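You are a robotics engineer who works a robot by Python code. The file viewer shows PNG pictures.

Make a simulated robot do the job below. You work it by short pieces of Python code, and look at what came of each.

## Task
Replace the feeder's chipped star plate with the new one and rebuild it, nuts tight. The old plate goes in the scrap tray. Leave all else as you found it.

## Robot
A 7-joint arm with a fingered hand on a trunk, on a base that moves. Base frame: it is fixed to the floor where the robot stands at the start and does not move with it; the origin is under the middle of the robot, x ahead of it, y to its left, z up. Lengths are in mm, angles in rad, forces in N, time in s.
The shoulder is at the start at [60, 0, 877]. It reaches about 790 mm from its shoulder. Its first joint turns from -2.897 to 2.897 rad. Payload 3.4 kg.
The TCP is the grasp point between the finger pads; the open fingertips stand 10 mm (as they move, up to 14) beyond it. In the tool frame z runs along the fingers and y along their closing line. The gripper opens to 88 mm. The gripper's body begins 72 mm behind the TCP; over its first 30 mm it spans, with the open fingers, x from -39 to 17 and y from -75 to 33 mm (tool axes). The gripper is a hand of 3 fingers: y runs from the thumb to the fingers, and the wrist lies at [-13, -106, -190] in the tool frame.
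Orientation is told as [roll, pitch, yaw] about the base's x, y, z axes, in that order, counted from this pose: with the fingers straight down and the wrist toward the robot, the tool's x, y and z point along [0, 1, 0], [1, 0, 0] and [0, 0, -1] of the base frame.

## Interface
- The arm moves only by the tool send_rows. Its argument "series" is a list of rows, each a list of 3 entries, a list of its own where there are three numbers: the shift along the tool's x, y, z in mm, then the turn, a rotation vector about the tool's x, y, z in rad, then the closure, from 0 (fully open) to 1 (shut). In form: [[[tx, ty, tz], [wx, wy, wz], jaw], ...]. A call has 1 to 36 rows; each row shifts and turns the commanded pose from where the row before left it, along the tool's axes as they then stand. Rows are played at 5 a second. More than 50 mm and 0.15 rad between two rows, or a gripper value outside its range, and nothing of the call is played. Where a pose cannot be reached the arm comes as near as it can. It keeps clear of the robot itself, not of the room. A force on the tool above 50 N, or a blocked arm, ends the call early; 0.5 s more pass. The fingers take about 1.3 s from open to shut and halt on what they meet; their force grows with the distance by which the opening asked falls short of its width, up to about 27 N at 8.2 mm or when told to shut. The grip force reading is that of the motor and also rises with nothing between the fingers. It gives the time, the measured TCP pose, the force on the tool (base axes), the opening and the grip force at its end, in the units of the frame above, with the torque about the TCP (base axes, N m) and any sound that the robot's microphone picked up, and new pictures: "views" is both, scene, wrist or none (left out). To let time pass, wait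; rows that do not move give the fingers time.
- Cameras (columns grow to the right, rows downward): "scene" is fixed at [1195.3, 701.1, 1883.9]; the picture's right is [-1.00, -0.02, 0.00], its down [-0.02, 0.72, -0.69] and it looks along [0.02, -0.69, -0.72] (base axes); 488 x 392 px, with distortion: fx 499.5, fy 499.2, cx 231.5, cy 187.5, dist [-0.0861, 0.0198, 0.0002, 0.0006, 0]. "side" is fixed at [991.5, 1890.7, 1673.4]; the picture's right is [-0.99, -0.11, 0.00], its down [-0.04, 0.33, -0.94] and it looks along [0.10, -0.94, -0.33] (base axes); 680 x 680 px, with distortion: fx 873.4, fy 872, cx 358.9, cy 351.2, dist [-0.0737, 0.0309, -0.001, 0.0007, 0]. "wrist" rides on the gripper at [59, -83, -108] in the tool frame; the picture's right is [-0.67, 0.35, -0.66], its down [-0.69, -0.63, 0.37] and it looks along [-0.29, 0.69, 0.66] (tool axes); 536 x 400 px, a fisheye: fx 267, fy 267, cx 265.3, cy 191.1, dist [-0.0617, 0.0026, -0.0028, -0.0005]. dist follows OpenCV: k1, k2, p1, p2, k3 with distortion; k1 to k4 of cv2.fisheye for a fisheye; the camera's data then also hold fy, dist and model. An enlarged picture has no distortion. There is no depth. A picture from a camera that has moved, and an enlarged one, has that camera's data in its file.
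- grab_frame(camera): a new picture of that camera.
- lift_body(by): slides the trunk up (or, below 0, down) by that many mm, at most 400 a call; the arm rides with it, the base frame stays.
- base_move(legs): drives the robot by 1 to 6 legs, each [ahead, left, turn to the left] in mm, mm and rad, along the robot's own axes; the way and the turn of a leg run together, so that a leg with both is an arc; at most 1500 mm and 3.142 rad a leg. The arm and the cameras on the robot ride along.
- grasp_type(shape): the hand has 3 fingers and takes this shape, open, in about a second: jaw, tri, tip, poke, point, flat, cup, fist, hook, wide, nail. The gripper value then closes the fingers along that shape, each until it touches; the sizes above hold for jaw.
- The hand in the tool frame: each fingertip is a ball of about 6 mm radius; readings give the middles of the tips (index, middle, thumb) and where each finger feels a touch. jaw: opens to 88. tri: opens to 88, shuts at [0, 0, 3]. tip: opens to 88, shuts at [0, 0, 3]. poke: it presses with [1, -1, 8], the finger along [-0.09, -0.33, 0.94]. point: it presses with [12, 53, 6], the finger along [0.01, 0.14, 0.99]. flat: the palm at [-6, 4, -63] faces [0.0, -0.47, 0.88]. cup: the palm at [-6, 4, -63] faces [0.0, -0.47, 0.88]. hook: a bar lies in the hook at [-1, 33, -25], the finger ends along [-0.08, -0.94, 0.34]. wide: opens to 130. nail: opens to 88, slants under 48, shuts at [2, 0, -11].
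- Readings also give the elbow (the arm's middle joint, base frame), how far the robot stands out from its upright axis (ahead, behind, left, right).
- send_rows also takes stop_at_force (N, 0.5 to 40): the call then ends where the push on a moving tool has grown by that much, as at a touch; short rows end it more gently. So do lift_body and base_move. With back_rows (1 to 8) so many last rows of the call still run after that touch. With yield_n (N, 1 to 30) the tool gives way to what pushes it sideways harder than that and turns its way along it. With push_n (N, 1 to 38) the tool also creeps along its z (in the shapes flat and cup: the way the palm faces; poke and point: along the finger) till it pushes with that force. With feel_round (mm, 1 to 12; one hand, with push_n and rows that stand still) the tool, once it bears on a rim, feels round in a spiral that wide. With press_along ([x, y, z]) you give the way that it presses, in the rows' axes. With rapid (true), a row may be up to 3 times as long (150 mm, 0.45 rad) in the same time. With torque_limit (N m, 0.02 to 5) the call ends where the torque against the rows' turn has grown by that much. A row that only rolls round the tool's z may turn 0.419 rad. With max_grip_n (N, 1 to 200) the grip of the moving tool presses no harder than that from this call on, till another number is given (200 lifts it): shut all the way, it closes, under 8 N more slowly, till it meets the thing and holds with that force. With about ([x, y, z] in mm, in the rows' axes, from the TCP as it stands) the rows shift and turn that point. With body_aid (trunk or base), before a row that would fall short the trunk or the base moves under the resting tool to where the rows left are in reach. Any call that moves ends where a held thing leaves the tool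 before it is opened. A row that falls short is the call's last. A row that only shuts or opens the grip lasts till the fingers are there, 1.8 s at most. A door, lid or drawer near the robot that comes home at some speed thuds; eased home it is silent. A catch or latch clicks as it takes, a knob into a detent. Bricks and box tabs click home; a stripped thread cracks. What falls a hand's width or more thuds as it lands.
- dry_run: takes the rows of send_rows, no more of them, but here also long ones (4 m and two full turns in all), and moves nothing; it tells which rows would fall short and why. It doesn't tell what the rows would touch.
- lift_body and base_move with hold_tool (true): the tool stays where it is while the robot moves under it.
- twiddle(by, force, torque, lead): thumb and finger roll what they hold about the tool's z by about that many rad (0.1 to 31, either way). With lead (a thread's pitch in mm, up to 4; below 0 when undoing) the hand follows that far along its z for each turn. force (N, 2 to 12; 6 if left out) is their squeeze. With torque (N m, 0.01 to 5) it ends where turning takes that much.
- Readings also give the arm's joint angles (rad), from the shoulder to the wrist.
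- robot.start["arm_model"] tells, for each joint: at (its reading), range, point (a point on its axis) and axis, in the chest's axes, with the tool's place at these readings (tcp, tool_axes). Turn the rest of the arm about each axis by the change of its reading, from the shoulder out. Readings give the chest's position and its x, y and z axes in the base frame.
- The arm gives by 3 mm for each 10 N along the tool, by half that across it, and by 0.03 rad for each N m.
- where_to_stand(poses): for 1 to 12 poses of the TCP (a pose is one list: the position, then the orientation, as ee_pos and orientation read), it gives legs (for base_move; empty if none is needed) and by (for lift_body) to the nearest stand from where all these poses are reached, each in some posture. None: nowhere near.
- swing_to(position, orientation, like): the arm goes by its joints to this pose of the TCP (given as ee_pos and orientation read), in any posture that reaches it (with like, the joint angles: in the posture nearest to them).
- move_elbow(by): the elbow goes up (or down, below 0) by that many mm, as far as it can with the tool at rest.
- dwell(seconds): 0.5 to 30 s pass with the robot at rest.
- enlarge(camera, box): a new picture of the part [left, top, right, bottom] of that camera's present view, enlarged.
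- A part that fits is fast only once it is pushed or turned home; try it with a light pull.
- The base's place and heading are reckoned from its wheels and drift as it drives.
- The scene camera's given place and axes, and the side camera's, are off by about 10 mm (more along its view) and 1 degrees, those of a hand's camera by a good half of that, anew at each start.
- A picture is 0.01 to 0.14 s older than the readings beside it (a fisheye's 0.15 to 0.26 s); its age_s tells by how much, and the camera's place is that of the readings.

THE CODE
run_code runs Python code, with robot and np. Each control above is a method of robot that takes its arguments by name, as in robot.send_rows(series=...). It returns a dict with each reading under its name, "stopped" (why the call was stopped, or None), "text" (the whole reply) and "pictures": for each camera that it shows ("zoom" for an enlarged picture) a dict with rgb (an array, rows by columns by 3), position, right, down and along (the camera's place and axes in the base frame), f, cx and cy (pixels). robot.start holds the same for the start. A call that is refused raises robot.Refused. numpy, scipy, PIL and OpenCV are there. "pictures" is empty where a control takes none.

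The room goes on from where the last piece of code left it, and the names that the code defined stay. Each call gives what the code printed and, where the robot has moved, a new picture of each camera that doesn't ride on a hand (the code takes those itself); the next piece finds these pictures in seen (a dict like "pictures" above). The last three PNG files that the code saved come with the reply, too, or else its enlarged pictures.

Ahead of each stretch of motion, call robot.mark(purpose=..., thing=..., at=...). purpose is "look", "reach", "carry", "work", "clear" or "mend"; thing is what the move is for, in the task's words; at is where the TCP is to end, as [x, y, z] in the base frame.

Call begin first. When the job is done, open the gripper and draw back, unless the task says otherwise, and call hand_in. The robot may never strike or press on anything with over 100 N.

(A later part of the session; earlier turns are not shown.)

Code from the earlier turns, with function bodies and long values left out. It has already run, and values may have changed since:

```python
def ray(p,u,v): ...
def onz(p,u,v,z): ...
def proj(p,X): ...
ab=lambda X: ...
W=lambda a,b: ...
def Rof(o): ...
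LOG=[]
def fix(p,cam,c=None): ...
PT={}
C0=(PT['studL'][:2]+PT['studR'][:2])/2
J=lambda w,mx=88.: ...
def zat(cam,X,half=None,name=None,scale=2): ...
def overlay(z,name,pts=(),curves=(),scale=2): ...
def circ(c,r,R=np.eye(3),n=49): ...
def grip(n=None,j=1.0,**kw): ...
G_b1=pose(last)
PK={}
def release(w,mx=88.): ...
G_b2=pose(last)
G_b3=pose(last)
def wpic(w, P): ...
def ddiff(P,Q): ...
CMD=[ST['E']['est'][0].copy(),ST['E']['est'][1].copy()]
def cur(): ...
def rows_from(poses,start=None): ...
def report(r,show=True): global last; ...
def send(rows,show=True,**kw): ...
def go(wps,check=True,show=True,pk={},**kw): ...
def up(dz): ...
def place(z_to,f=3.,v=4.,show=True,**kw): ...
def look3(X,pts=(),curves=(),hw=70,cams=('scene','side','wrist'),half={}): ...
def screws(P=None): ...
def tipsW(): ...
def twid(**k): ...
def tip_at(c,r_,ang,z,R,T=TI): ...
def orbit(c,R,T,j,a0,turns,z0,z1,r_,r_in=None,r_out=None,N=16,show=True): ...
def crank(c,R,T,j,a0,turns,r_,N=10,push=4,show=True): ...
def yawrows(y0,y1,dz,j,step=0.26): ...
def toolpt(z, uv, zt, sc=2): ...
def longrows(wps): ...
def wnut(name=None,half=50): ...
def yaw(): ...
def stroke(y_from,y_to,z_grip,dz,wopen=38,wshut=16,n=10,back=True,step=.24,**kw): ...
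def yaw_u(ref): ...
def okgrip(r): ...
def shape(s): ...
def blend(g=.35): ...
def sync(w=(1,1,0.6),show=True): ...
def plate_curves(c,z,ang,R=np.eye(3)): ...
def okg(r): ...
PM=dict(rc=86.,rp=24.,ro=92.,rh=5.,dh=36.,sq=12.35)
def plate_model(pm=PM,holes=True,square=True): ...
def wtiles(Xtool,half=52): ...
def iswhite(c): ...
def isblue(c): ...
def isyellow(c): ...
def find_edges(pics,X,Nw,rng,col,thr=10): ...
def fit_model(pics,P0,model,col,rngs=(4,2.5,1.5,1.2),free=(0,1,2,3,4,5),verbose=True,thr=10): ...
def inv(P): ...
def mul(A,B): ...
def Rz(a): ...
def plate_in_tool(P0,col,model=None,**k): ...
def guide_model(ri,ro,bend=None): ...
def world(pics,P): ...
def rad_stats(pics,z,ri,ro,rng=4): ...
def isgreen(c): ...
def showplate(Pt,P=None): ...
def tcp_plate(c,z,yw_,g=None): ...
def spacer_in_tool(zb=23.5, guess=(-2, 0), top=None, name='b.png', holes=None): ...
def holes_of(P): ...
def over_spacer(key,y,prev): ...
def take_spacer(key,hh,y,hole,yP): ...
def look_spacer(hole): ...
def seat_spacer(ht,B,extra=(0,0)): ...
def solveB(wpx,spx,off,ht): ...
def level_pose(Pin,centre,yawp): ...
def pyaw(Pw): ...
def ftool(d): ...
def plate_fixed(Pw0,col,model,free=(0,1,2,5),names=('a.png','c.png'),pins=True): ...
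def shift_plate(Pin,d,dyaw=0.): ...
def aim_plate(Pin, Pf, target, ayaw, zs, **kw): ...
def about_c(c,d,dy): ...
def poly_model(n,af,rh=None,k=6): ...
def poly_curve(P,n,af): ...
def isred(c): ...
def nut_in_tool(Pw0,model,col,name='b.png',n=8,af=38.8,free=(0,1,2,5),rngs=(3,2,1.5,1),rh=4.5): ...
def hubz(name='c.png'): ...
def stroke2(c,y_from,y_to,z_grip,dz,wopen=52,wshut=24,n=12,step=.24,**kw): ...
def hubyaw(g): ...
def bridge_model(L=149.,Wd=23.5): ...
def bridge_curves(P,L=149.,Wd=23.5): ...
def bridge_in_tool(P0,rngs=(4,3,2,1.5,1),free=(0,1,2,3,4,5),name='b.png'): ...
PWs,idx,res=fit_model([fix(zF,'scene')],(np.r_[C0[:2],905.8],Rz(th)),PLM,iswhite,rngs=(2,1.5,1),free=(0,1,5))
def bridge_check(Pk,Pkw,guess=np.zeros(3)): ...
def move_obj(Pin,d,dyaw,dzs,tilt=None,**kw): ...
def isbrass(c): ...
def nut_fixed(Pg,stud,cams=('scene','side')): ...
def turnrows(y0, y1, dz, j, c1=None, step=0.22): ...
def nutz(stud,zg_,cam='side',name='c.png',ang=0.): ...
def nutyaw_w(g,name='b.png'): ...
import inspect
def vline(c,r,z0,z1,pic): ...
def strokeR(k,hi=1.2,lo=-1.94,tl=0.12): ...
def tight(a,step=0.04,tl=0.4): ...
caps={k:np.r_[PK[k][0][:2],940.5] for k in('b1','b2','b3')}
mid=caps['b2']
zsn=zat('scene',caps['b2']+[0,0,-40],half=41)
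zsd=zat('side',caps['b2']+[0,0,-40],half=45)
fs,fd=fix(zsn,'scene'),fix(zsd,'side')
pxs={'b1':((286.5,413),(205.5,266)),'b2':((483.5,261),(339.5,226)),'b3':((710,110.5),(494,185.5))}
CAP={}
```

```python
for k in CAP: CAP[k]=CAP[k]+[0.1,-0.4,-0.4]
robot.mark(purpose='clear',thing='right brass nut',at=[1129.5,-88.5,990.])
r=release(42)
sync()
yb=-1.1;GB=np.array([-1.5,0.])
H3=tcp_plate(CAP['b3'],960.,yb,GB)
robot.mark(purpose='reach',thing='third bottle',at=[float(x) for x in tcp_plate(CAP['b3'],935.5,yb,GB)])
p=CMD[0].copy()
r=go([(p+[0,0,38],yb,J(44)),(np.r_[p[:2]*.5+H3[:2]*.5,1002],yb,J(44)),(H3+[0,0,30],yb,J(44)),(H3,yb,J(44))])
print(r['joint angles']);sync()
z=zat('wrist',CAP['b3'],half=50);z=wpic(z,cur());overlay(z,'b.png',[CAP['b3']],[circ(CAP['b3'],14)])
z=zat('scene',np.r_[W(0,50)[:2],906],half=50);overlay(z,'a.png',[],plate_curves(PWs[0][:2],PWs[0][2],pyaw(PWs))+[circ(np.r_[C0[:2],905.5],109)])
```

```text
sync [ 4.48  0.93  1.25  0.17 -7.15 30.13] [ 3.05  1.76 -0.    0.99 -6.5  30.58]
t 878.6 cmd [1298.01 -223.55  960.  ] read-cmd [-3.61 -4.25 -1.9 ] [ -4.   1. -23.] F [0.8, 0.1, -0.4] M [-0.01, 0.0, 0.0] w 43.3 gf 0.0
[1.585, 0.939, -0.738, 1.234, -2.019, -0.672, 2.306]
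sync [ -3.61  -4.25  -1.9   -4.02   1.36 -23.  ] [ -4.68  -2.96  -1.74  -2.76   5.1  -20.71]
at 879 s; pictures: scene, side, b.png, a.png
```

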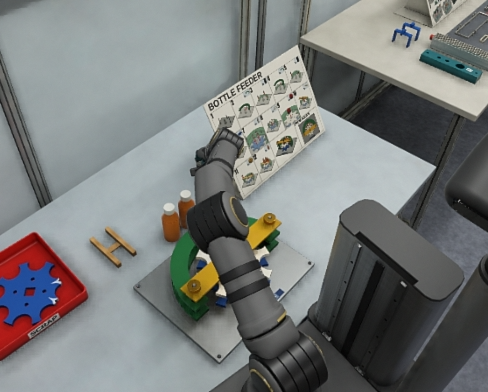

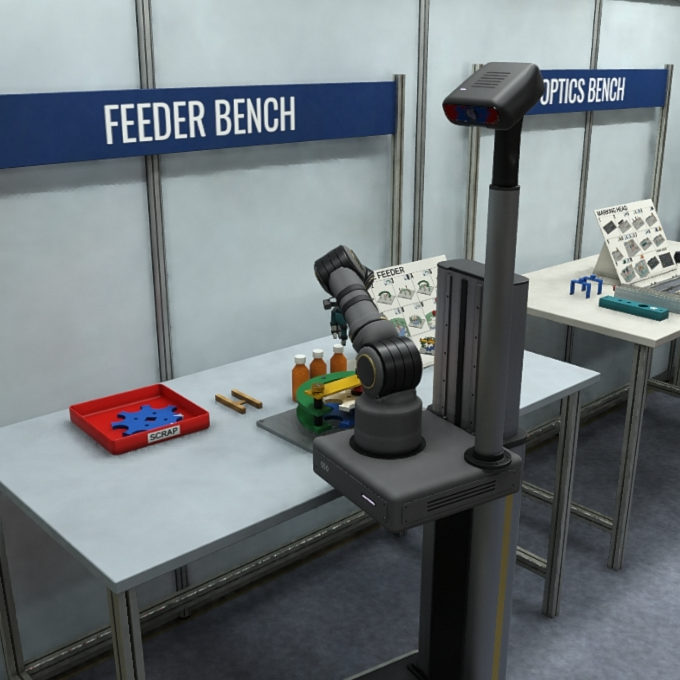

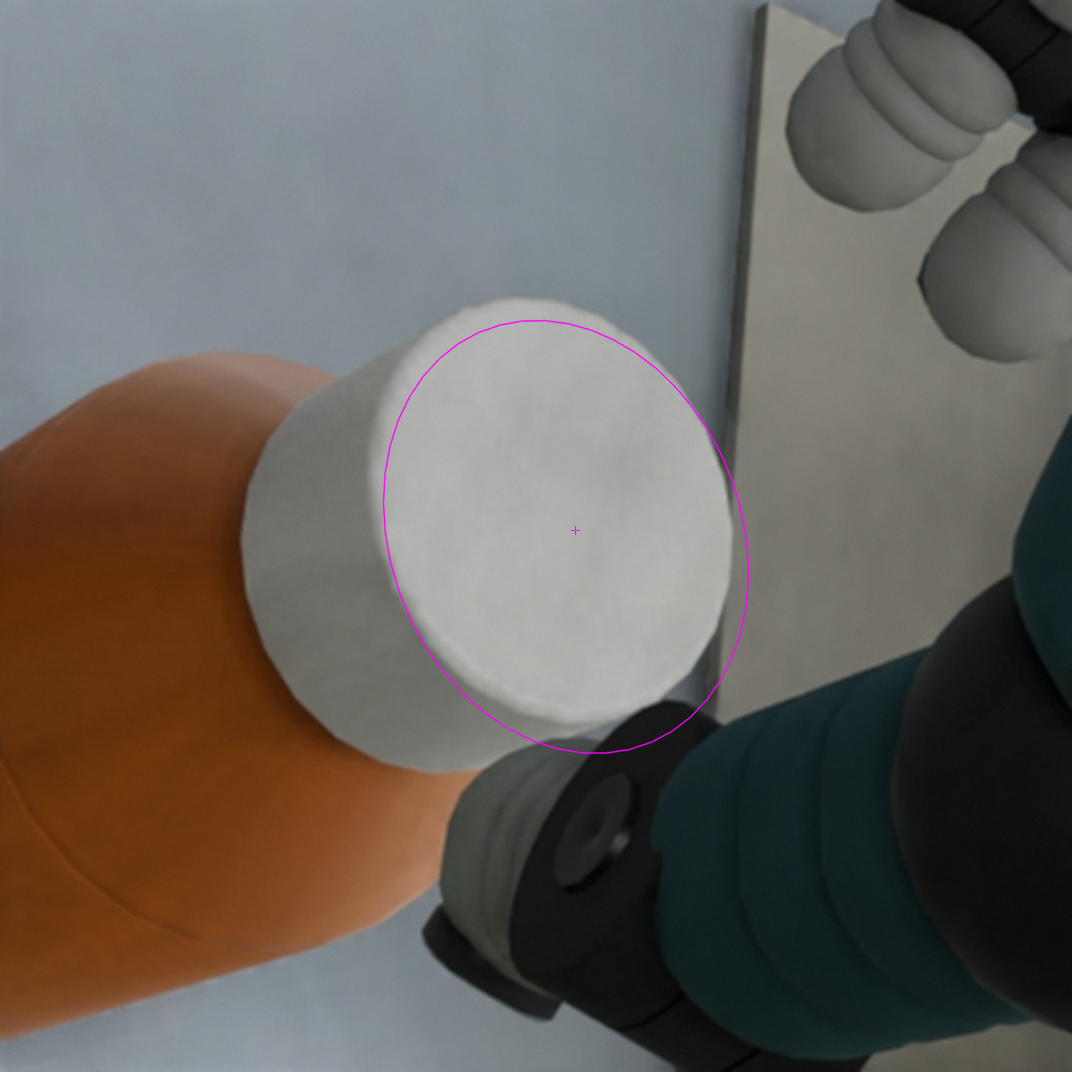

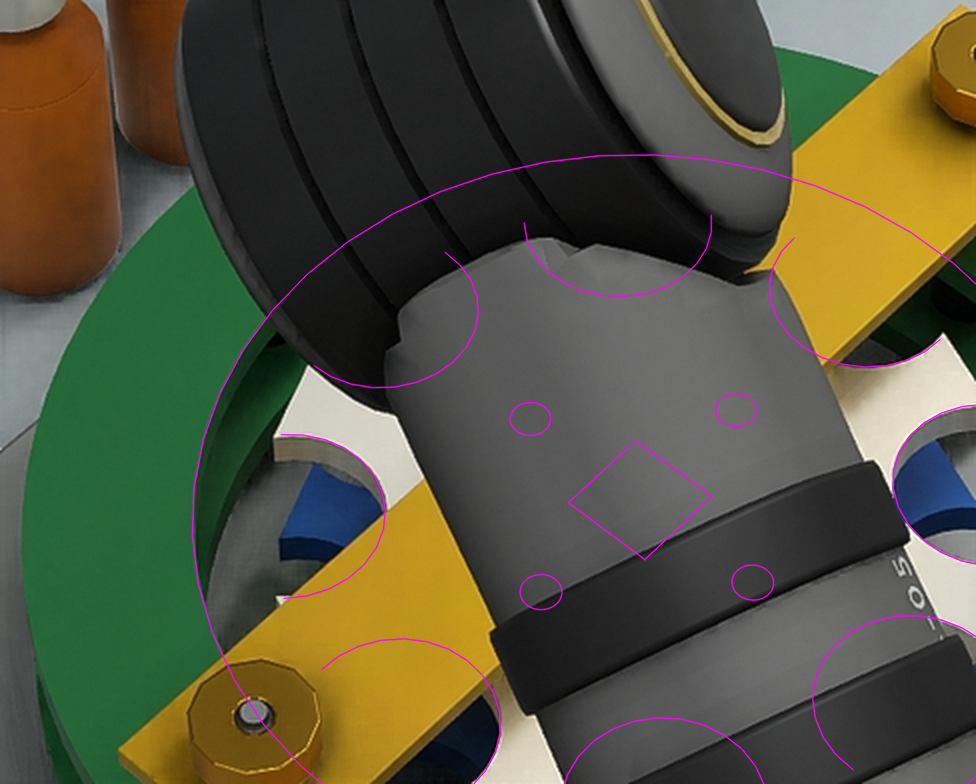

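```python
print({k:LOG[-2][k] for k in('time','ft_force','moment','gripper_width','ee_pos','orientation')},LOG[-2].get('touch'))
def circ_model(r,n=40):
    t=np.linspace(0,2*np.pi,n,endpoint=False);d=np.c_[np.cos(t),np.sin(t),0*t];return r*d,d
z=zat('wrist',CAP['b3'],half=50);z=wpic(z,cur());zz=fix(z,'wrist')
cc=circ(CAP['b3'],14);uv=proj(zz,cc);c_uv=(uv.max(0)+uv.min(0))/2;print((c_uv+.5)*2-.5)
obs=(np.array([550.5,511])+.5)/2-.5
Xc=onz(zz,*(proj(zz,CAP['b3'])[0]+obs-c_uv),CAP['b3'][2]);print(Xc,CAP['b3'])
Xc=Xc*0.8+CAP['b3']*0.2
G3=tcp_plate(Xc,935.3,yb,GB)
r=go([(np.r_[G3[:2],950],yb,J(44)),(G3,yb,J(40))],pk=dict(v=10),stop_at_force=4)
r=grip(14)
z=zat('wrist',Xc+[0,0,-20],half=70,name='a.png')
```

```text
{'time': 876.1, 'ft_force': [0.0, 0.1, 0.4], 'moment': [0.02, 0.05, -0.01], 'gripper_width': 42.1, 'ee_pos': [1132.5, -88.1, 958.4], 'orientation': [0.005, 0.001, -1.098]} None
[565.32 536.38]
[1298.53 -224.06  940.3 ] [1296.67 -224.23  940.3 ]
t 880.1 cmd [1299.5  -223.41  935.3 ] read-cmd [-2.3  -2.69 -0.1 ] [-3.  2. -6.] F [-0.1, -0.4, -0.9] M [-0.01, 0.0, 0.0] w 40.3 gf 0.0
t 881.7 cmd [1299.5  -223.41  935.3 ] read-cmd [-2.5  -2.79 -0.1 ] [-3.  2. -6.] F [0.2, 0.0, -0.3] M [-0.02, -0.03, 0.02] w 20.3 gf 11.7
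    mean force: [0.03, -0.2, 0.09] | touch: [[2.4, 13.2, 3.5], [-7.1, 10.3, 3.6], [1.5, -13.9, 1.6]]
   tips [[5.4, 15.4, 3.0], [-9.0, 13.8, 2.5], [1.5, -18.2, 2.2]]
at 882 s; pictures: scene, side, a.png
```

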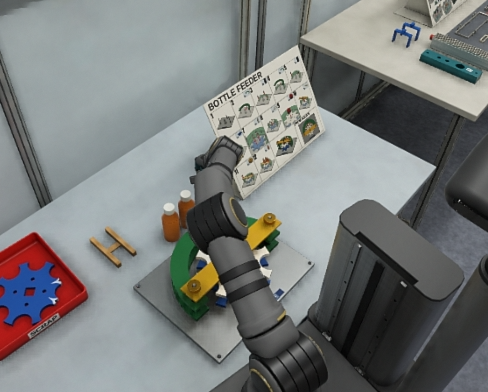

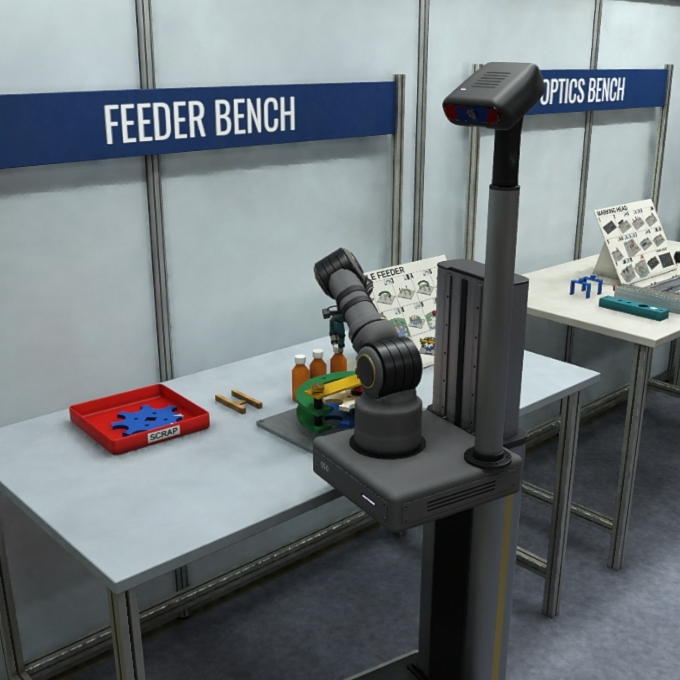

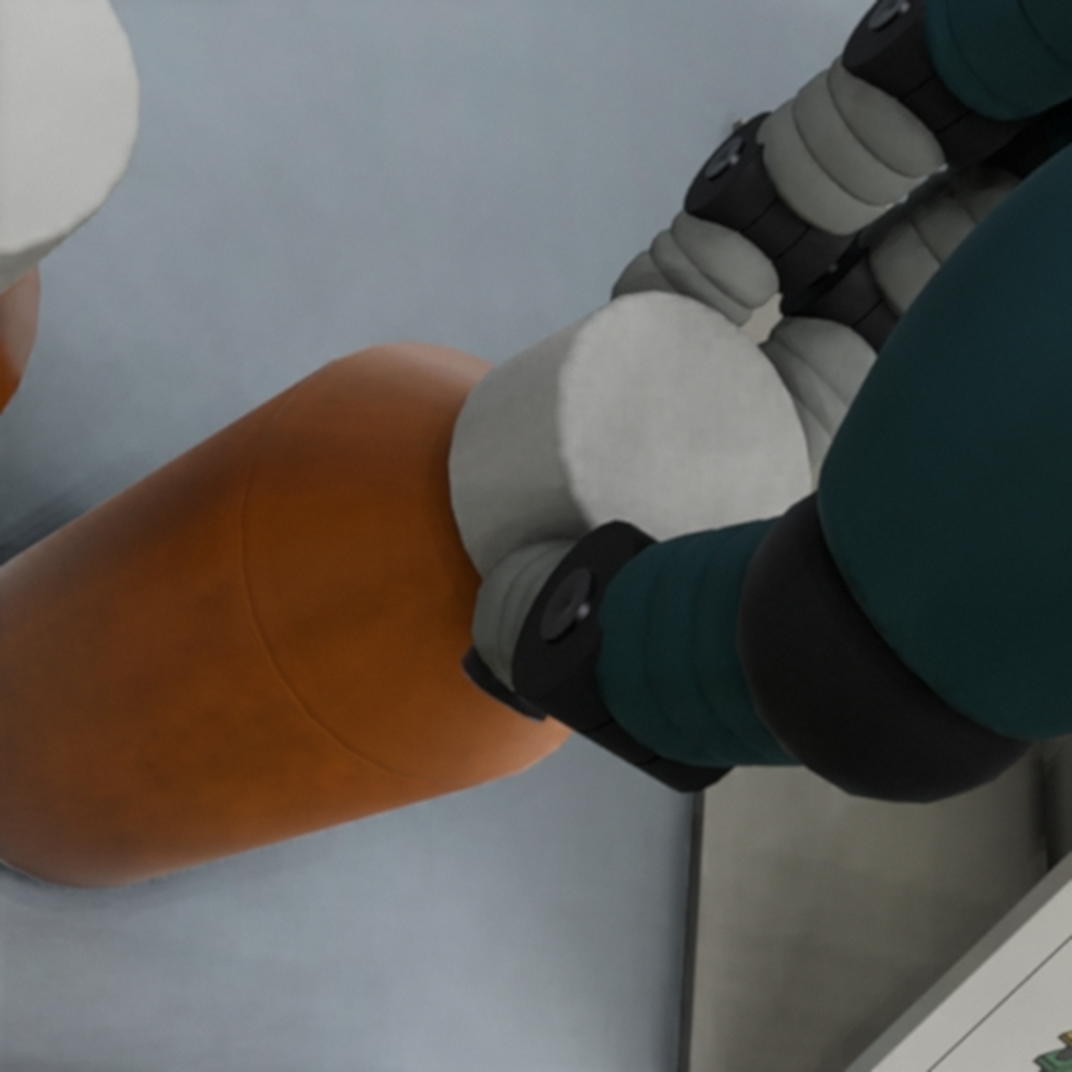

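```python
sync()
pa=pyaw(PWs);Cc=(PWs[0][:2]+np.array(C0[:2]))/2
POCK={k:Cc+85.5*np.array([np.cos(pa+a),np.sin(pa+a)]) for k,a in(('b1',np.pi/4),('b2',0),('b3',-np.pi/4))};print(POCK)
GBi=np.array([-1.3,-1.0])
p=CMD[0].copy();Hh3=tcp_plate(POCK['b3'],1031.,yb,GBi)
robot.mark(purpose='carry',thing='third bottle back into its pocket',at=[float(x) for x in tcp_plate(POCK['b3'],947.,yb,GBi)])
r=go([(np.r_[p[:2],1020],yb,1.0),(np.r_[p[:2]*.75+Hh3[:2]*.25,1052],yb,1.0),(np.r_[p[:2]*.1+Hh3[:2]*.9,1052],yb,1.0),(Hh3,yb,1.0)])
sync()
def bottle_curves(top,ax,pic=None,R=22.):
    e1=np.cross(ax,[1,0,0]);e1/=np.linalg.norm(e1);e2=np.cross(ax,e1);t=np.linspace(0,2*np.pi,49)
    ring=lambda d,r:top-ax*d+r*(np.outer(np.cos(t),e1)+np.outer(np.sin(t),e2))
    return [ring(0,13.7),ring(42,R),ring(117.5,R),ring(119.3,R-2)]
c=cur();top=c[0]+c[1]@np.array([-1.3,-1.0,-5.]);ax=-c[1][:,2]
def pk_curves(): return plate_curves(PWs[0][:2],PWs[0][2],pyaw(PWs))+[circ(np.r_[C0[:2],905.5],109)]
z=zat('wrist',top-ax*105,half=55);z=wpic(z,cur());overlay(z,'b.png',[],bottle_curves(top,ax)+pk_curves())
z=zat('scene',top-ax*80,half=41);overlay(z,'a.png',[],bottle_curves(top,ax)+pk_curves())
z=zat('side',top-ax*70,half=45);overlay(z,'c.png',[],bottle_curves(top,ax)+pk_curves(),scale=1)
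```

```text
sync [-2.5  -2.79 -0.1  -3.14  1.78 -6.  ] [-2.23  0.21 -0.64 -2.24  2.31 -6.46]
{'b1': array([1297.08,   18.79]), 'b2': array([1278.06,  -43.82]), 'b3': array([1220.33,  -74.65])}
t 884.1 cmd [1221.94  -74.95 1031.  ] read-cmd [-1.04 -0.05  2.6 ] [ 1. -0. -0.] F [-0.6, 0.0, -2.2] M [0.0, -0.01, 0.0] w 19.9 gf 14.6
    touch: [[4.1, 11.8, 3.5], [-7.8, 10.7, 4.1], [0.7, -14.0, 2.0]]
sync [-1.04 -0.05  2.6   1.34 -0.44 -0.  ] [-0.76  2.39  2.87  0.37  0.26  2.42]
at 884 s; pictures: scene, side, b.png, a.png, c.png
```

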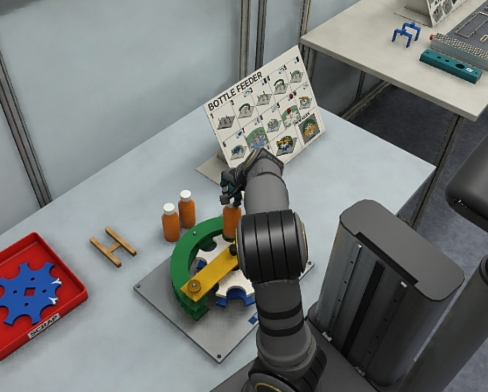

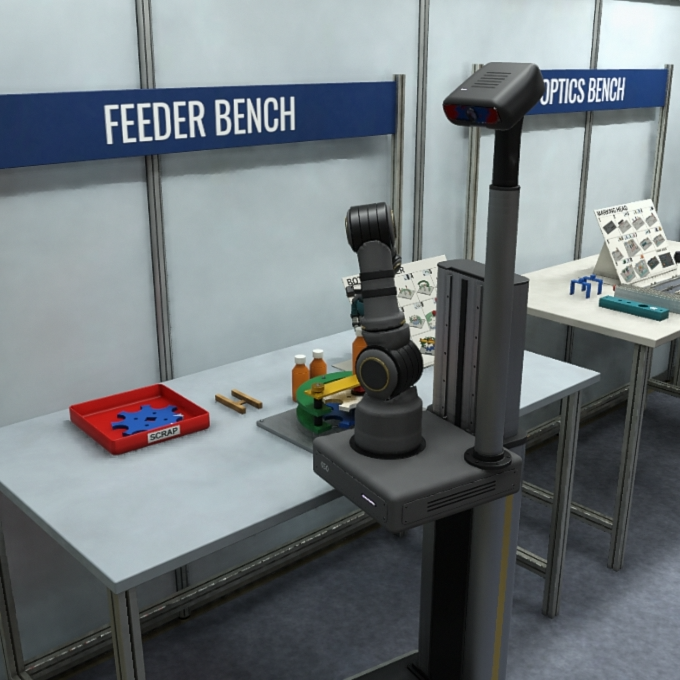

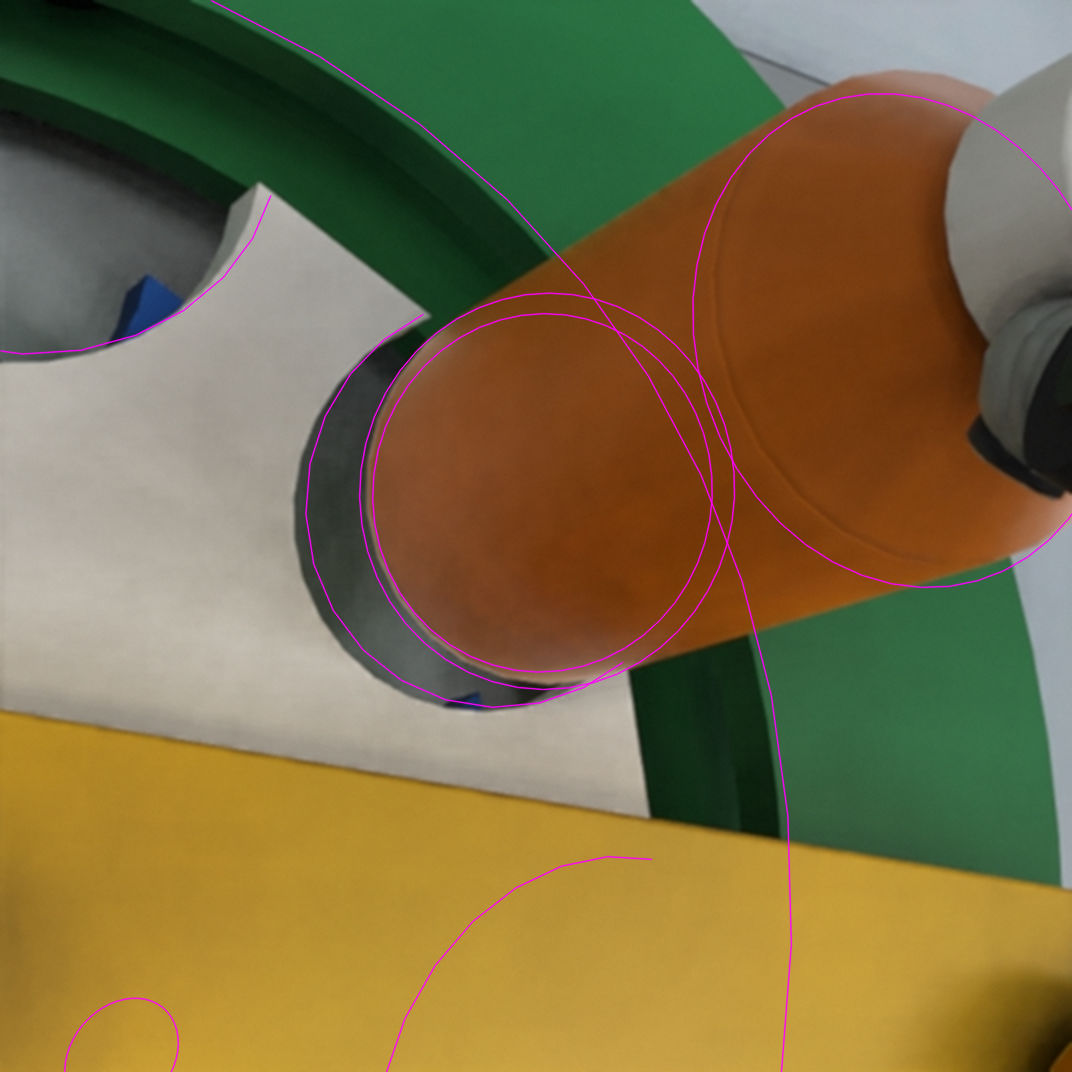

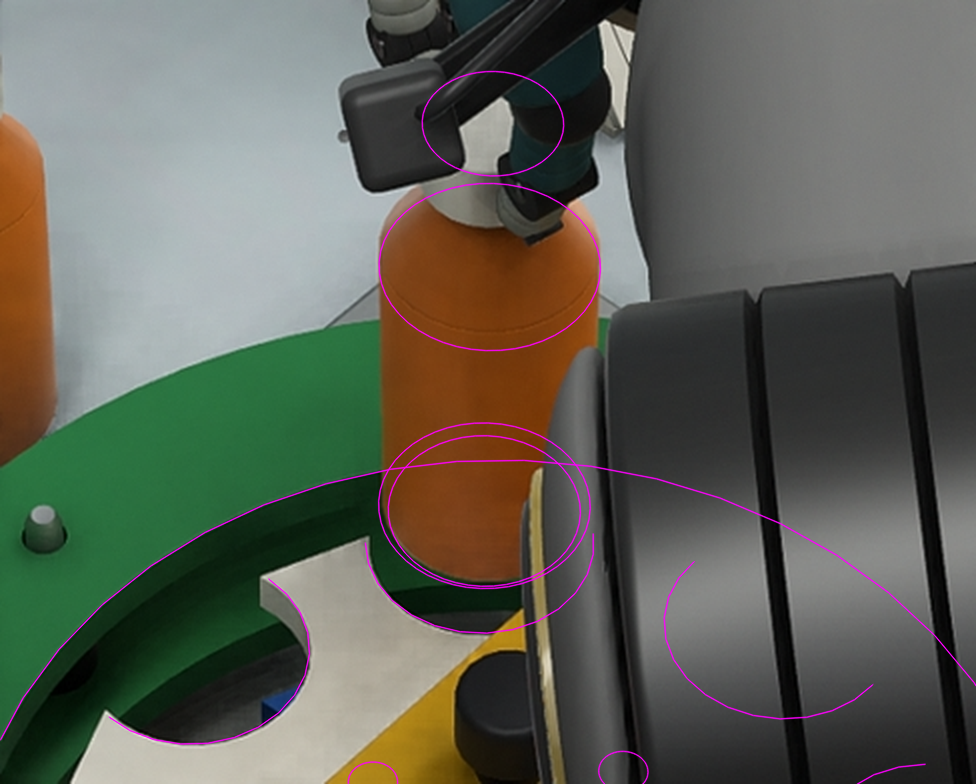

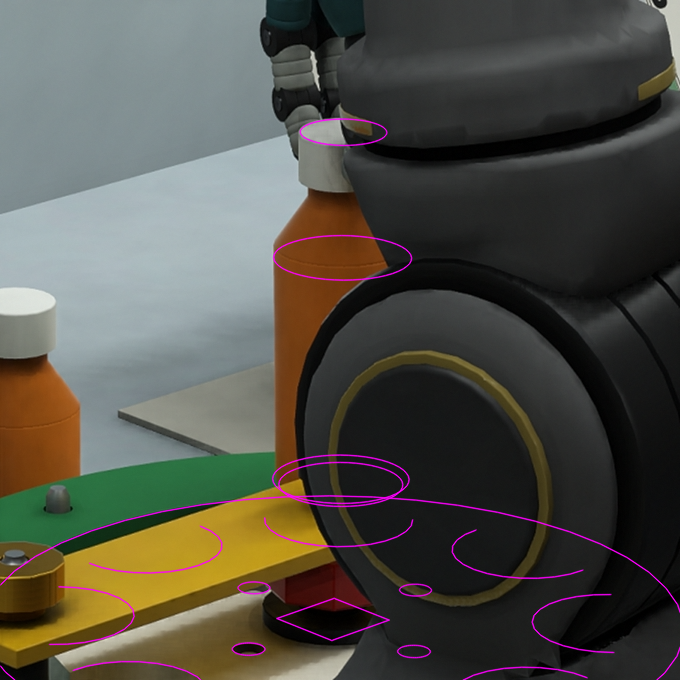

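```python
def lower_bottle(dxy,z_end=943.,f=3.):
    p,R=cur();q=p[:2]+np.array(dxy);Rl=Rof([0,0,yaw()]) if False else R
    zs=[p[2]-5]+list(np.arange(p[2]-10,z_end+6,-5.))+[z_end+3,z_end]
    r=send(rows_from([(np.r_[q,zq],Rl,1.0) for zq in zs]),stop_at_force=f);return r
r=lower_bottle((1.0,1.1))
c=cur();top=c[0]+c[1]@np.array([-1.3,-1.0,-5.]);ax=-c[1][:,2]
z=zat('wrist',top-ax*40,half=65);z=wpic(z,cur());overlay(z,'b.png',[],bottle_curves(top,ax)[:2]+pk_curves())
z=zat('scene',top-ax*40,half=41);overlay(z,'a.png',[],bottle_curves(top,ax)[:2]+pk_curves())
```

```text
t 888.5 cmd [1222.25  -72.95  946.71] read-cmd [ 0.45 -0.85 -0.01] [2. 1. 0.] F [-0.5, -1.3, -0.5] M [-0.02, 0.04, 0.0] w 19.4 gf 14.0
    touch: [[3.5, 12.6, 3.5], [-8.1, 10.9, 4.2], [-0.5, -13.5, 2.2]] | stopped in row 18: the force on the tool changed by as much as was asked; the commanded pose now lies on the row's line, as far along as the tool got
at 888 s; pictures: scene, side, b.png, a.png
```

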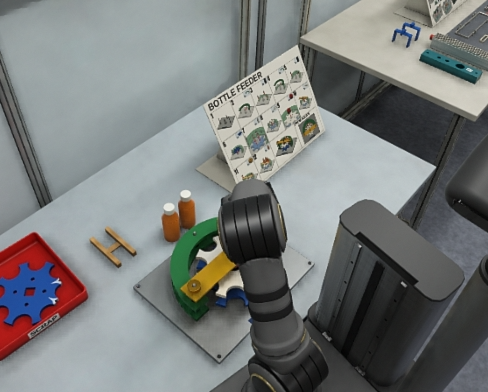

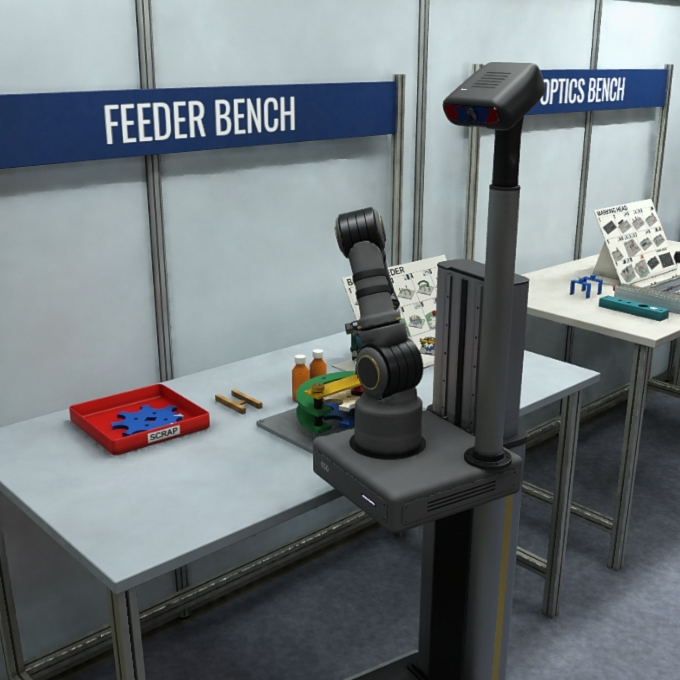

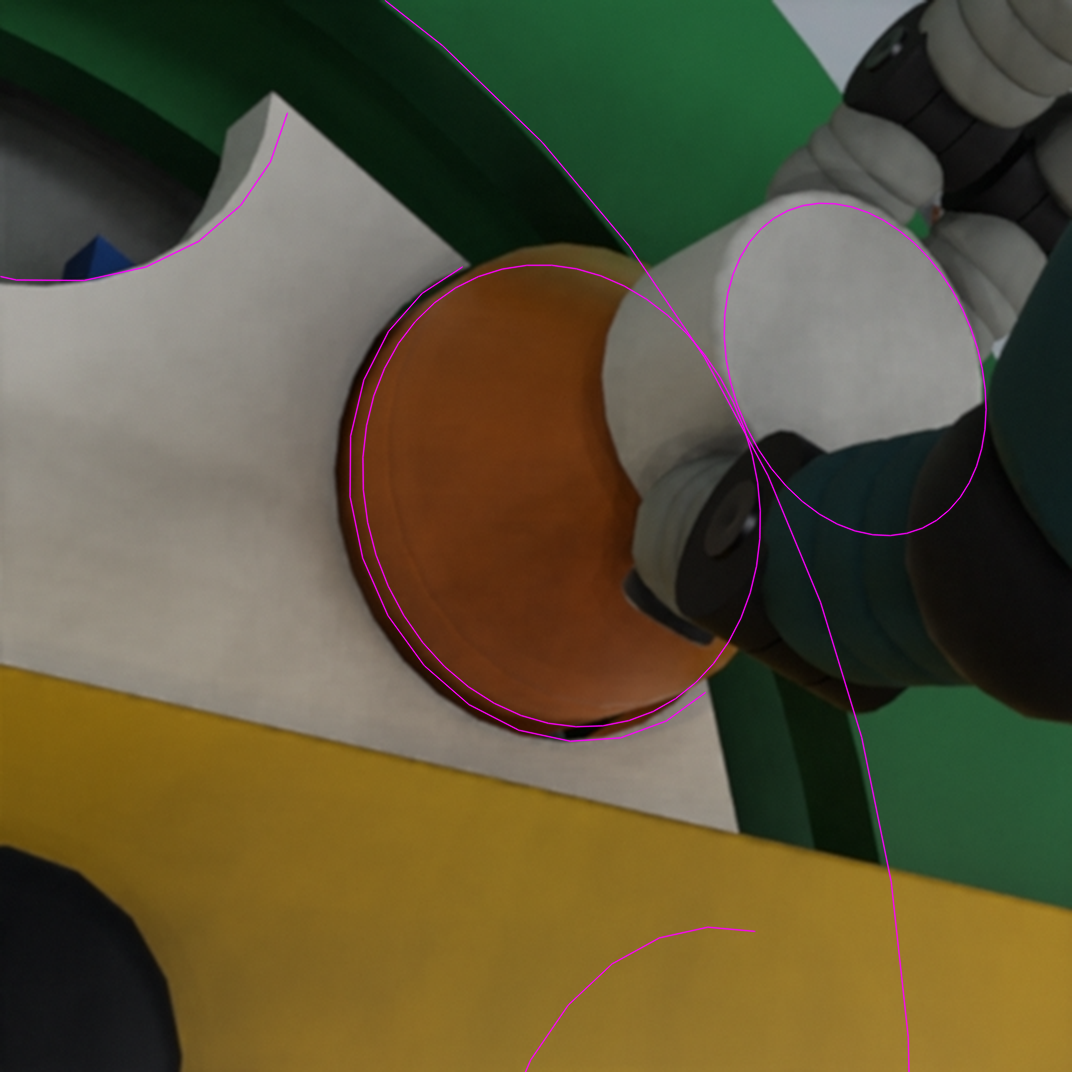

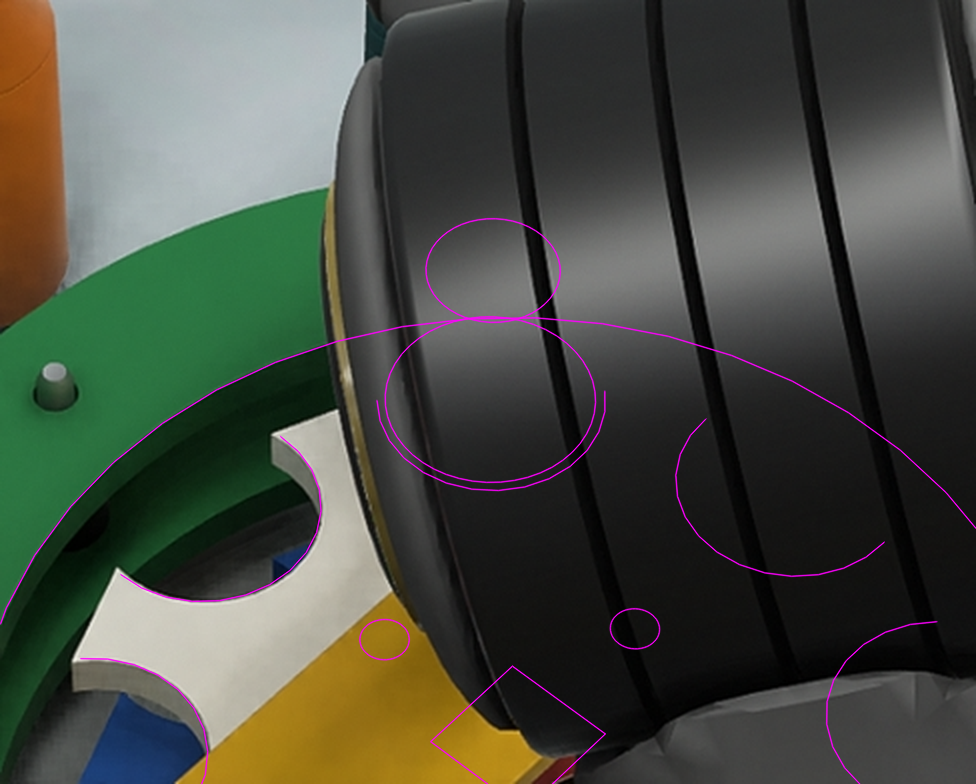

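```python
robot.mark(purpose='clear',thing='third bottle',at=[float(x) for x in up(30)])
r=release(38)
yb2=-0.95
H2=tcp_plate(CAP['b2'],958.,yb2,GB)
robot.mark(purpose='reach',thing='second bottle',at=[float(x) for x in tcp_plate(CAP['b2'],935.3,yb2,GB)])
p=CMD[0].copy()
r=go([(p+[0,0,32],yb,J(40)),(np.r_[p[:2]*.5+H2[:2]*.5,992],(yb+yb2)/2,J(44)),(H2+[0,0,22],yb2,J(44)),(H2,yb2,J(44))])
print(r['joint angles']);sync()
def cap_fit(X0,name='b.png'):
    z=zat('wrist',X0,half=50);z=wpic(z,cur());zz=fix(z,'wrist')
    im=np.asarray(z['rgb']).astype(float)
    M,N=circ_model(13.7,60)
    overlay(z,name,[X0],[circ(X0,13.7)]);uv=proj(zz,circ(X0,13.7));print('pred box centre',((uv.max(0)+uv.min(0))/2+.5)*2-.5,'box',(uv.min(0)+.5)*2-.5,(uv.max(0)+.5)*2-.5)
    def upd(u,v):
        obs=(np.array([u,v])+.5)/2-.5
        return onz(zz,*(proj(zz,X0)[0]+obs-(uv.max(0)+uv.min(0))/2),X0[2])
    return upd
updc=cap_fit(CAP['b2'])
z=zat('side',np.r_[POCK['b3'],930],half=45,name='c.png',scale=1)
```

```text
t 892.0 cmd [1343.84 -175.12  958.  ] read-cmd [ 0.16 -1.88  0.3 ] [ 3. -2. -3.] F [0.4, -0.2, 0.5] M [0.0, 0.0, 0.0] w 42.6 gf 0.0
[1.463, 0.82, -0.695, 1.415, -1.983, -0.642, 2.129]
sync [ 0.16 -1.88  0.3   2.56 -1.86 -3.  ] [-0.4  -1.23 -0.39  2.85 -0.97 -4.74]
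pred box centre [546.56 512.78] box [370.5  301.54] [722.63 724.02]
at 892 s; pictures: scene, side, b.png, c.png
```

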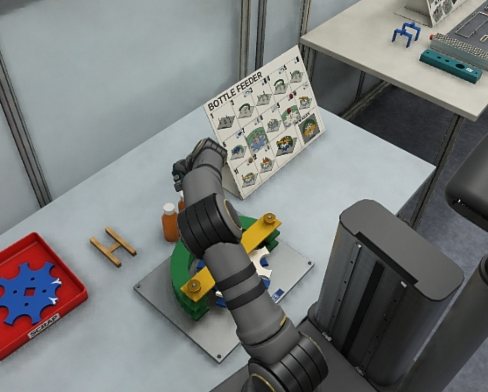

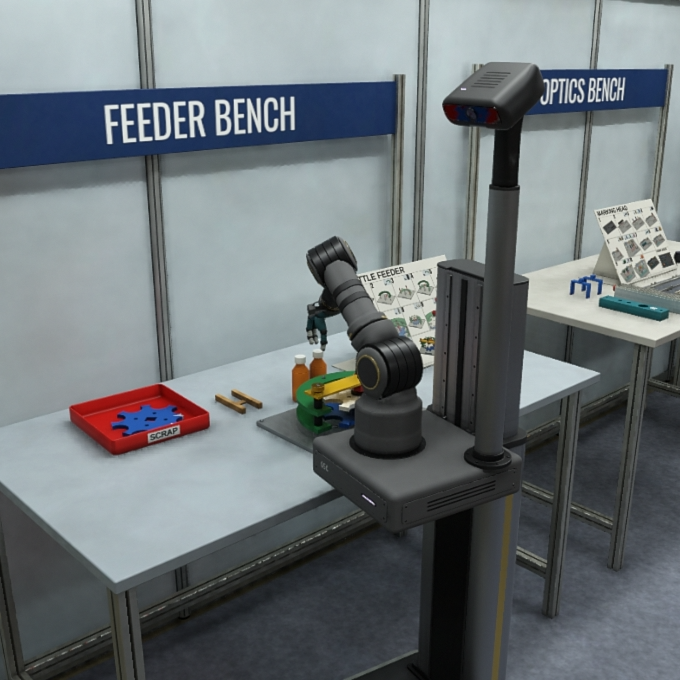

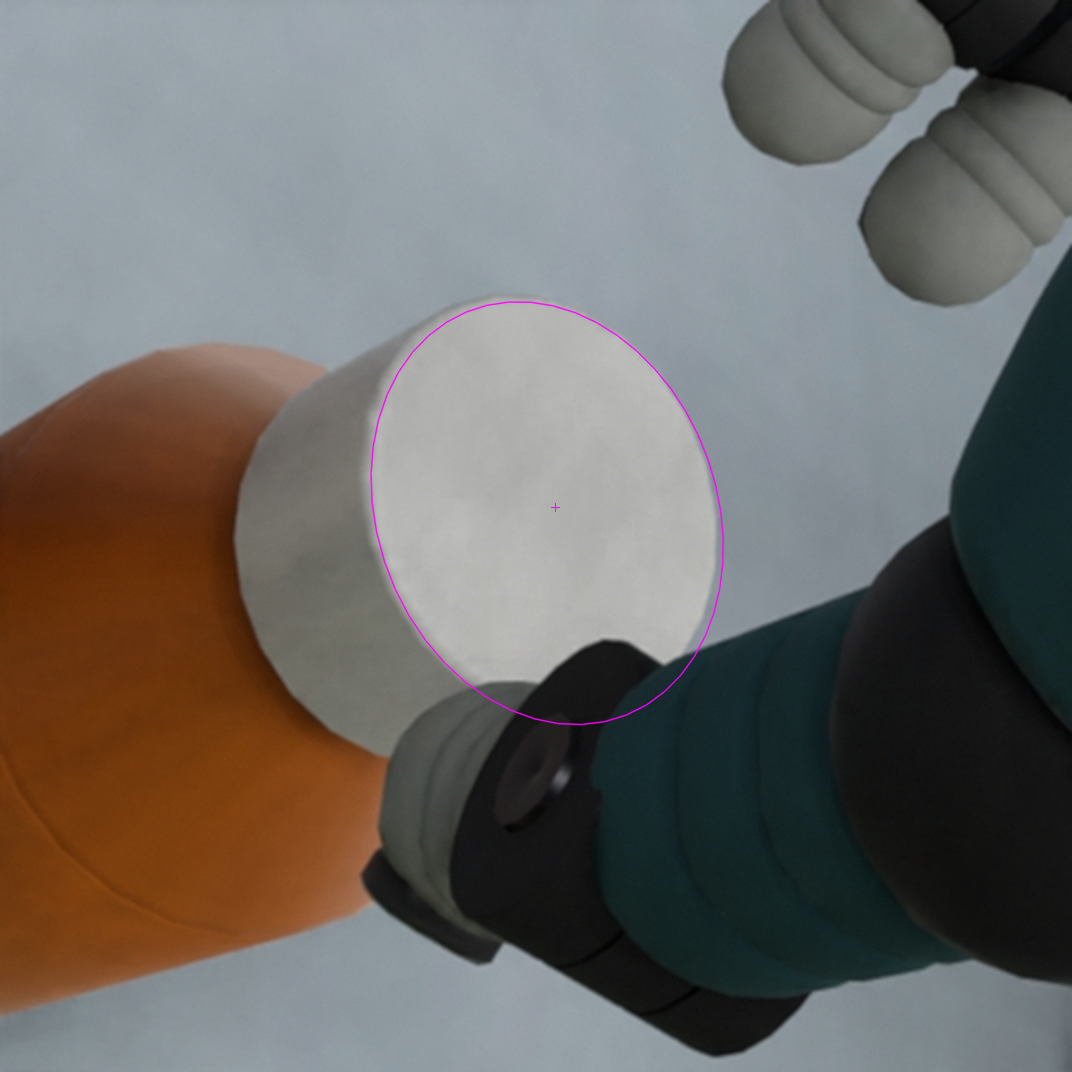

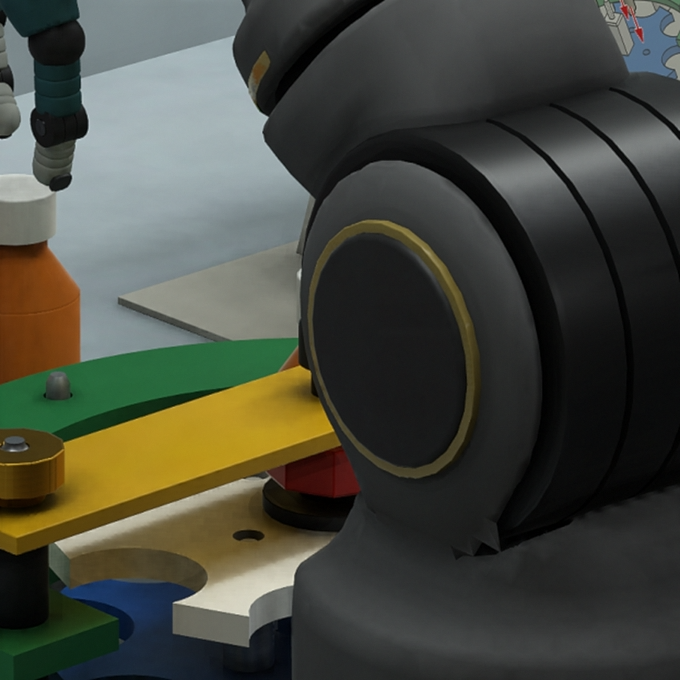

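```python
Xc=updc(541,506);print(Xc,CAP['b2'])
G2=tcp_plate(Xc,935.3,yb2,GB)
r=go([(np.r_[G2[:2],950],yb2,J(44)),(G2,yb2,J(40))],pk=dict(v=10),stop_at_force=4)
r=grip(14)
if r['stopped'] or not r.get('touch') or any(t is None for t in r['touch']): raise Exception('check grip')
sync()
GBi=np.array([-1.0,-0.8])
p=CMD[0].copy();Hh2=tcp_plate(POCK['b2'],1030.,yb2,GBi)
robot.mark(purpose='carry',thing='second bottle back into its pocket',at=[float(x) for x in tcp_plate(POCK['b2'],947.,yb2,GBi)])
r=go([(np.r_[p[:2],1020],yb2,1.0),(np.r_[p[:2]*.75+Hh2[:2]*.25,1052],yb2,1.0),(np.r_[p[:2]*.1+Hh2[:2]*.9,1052],yb2,1.0),(Hh2,yb2,1.0)])
sync()
def show_bottle():
    c=cur();top=c[0]+c[1]@np.array([GBi[0],GBi[1],-5.]);ax=-c[1][:,2];print('model bottom',top-ax*119.3)
    z=zat('wrist',top-ax*105,half=55);z=wpic(z,cur());overlay(z,'b.png',[],bottle_curves(top,ax)[1:3]+pk_curves())
    z=zat('scene',top-ax*80,half=41);overlay(z,'a.png',[],bottle_curves(top,ax)[1:3]+pk_curves())
    z=zat('side',top-ax*70,half=45);overlay(z,'c.png',[],bottle_curves(top,ax)[:3]+pk_curves(),scale=1)
show_bottle();print(POCK['b2'])
```

```text
[1343.14 -175.74  940.3 ] [1342.62 -175.99  940.3 ]
t 893.3 cmd [1344.36 -174.87  935.3 ] read-cmd [-0.16 -0.43  1.3 ] [ 3. -1.  5.] F [-0.7, -0.6, -0.1] M [0.0, -0.02, 0.03] w 40.5 gf 0.0
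t 894.7 cmd [1344.36 -174.87  935.3 ] read-cmd [ 0.04 -0.53  1.2 ] [ 3. -1.  5.] F [0.2, 0.3, -0.3] M [-0.03, -0.01, 0.02] w 21.5 gf 9.8
    mean force: [0.22, -0.04, 0.13] | touch: [[3.4, 11.8, 2.9], [-8.2, 10.5, 3.1], [-0.4, -15.1, 2.3]]
   tips [[4.7, 14.7, 3.5], [-10.1, 15.0, 2.8], [-0.2, -18.7, 1.5]]
sync [ 0.04 -0.53  1.2   3.38 -1.27  5.  ] [ 0.45  1.94  1.09  2.08 -2.92  5.61]
t 897.1 cmd [1279.33  -43.89 1030.  ] read-cmd [-0.23 -1.91 -0.2 ] [-3.  0. -1.] F [-0.3, -1.0, -1.9] M [0.01, -0.01, 0.01] w 19.9 gf 14.0
    touch: [[2.2, 12.0, 2.4], [-7.8, 11.3, 4.0], [0.1, -13.6, 2.3]]
sync [-0.23 -1.91 -0.2  -2.79  0.46 -1.  ] [-1.26 -0.34 -1.34 -1.59  0.98 -3.37]
model bottom [1277.42  -44.87  915.11]
[1278.06  -43.82]
at 897 s; pictures: scene, side, b.png, a.png, c.png
```

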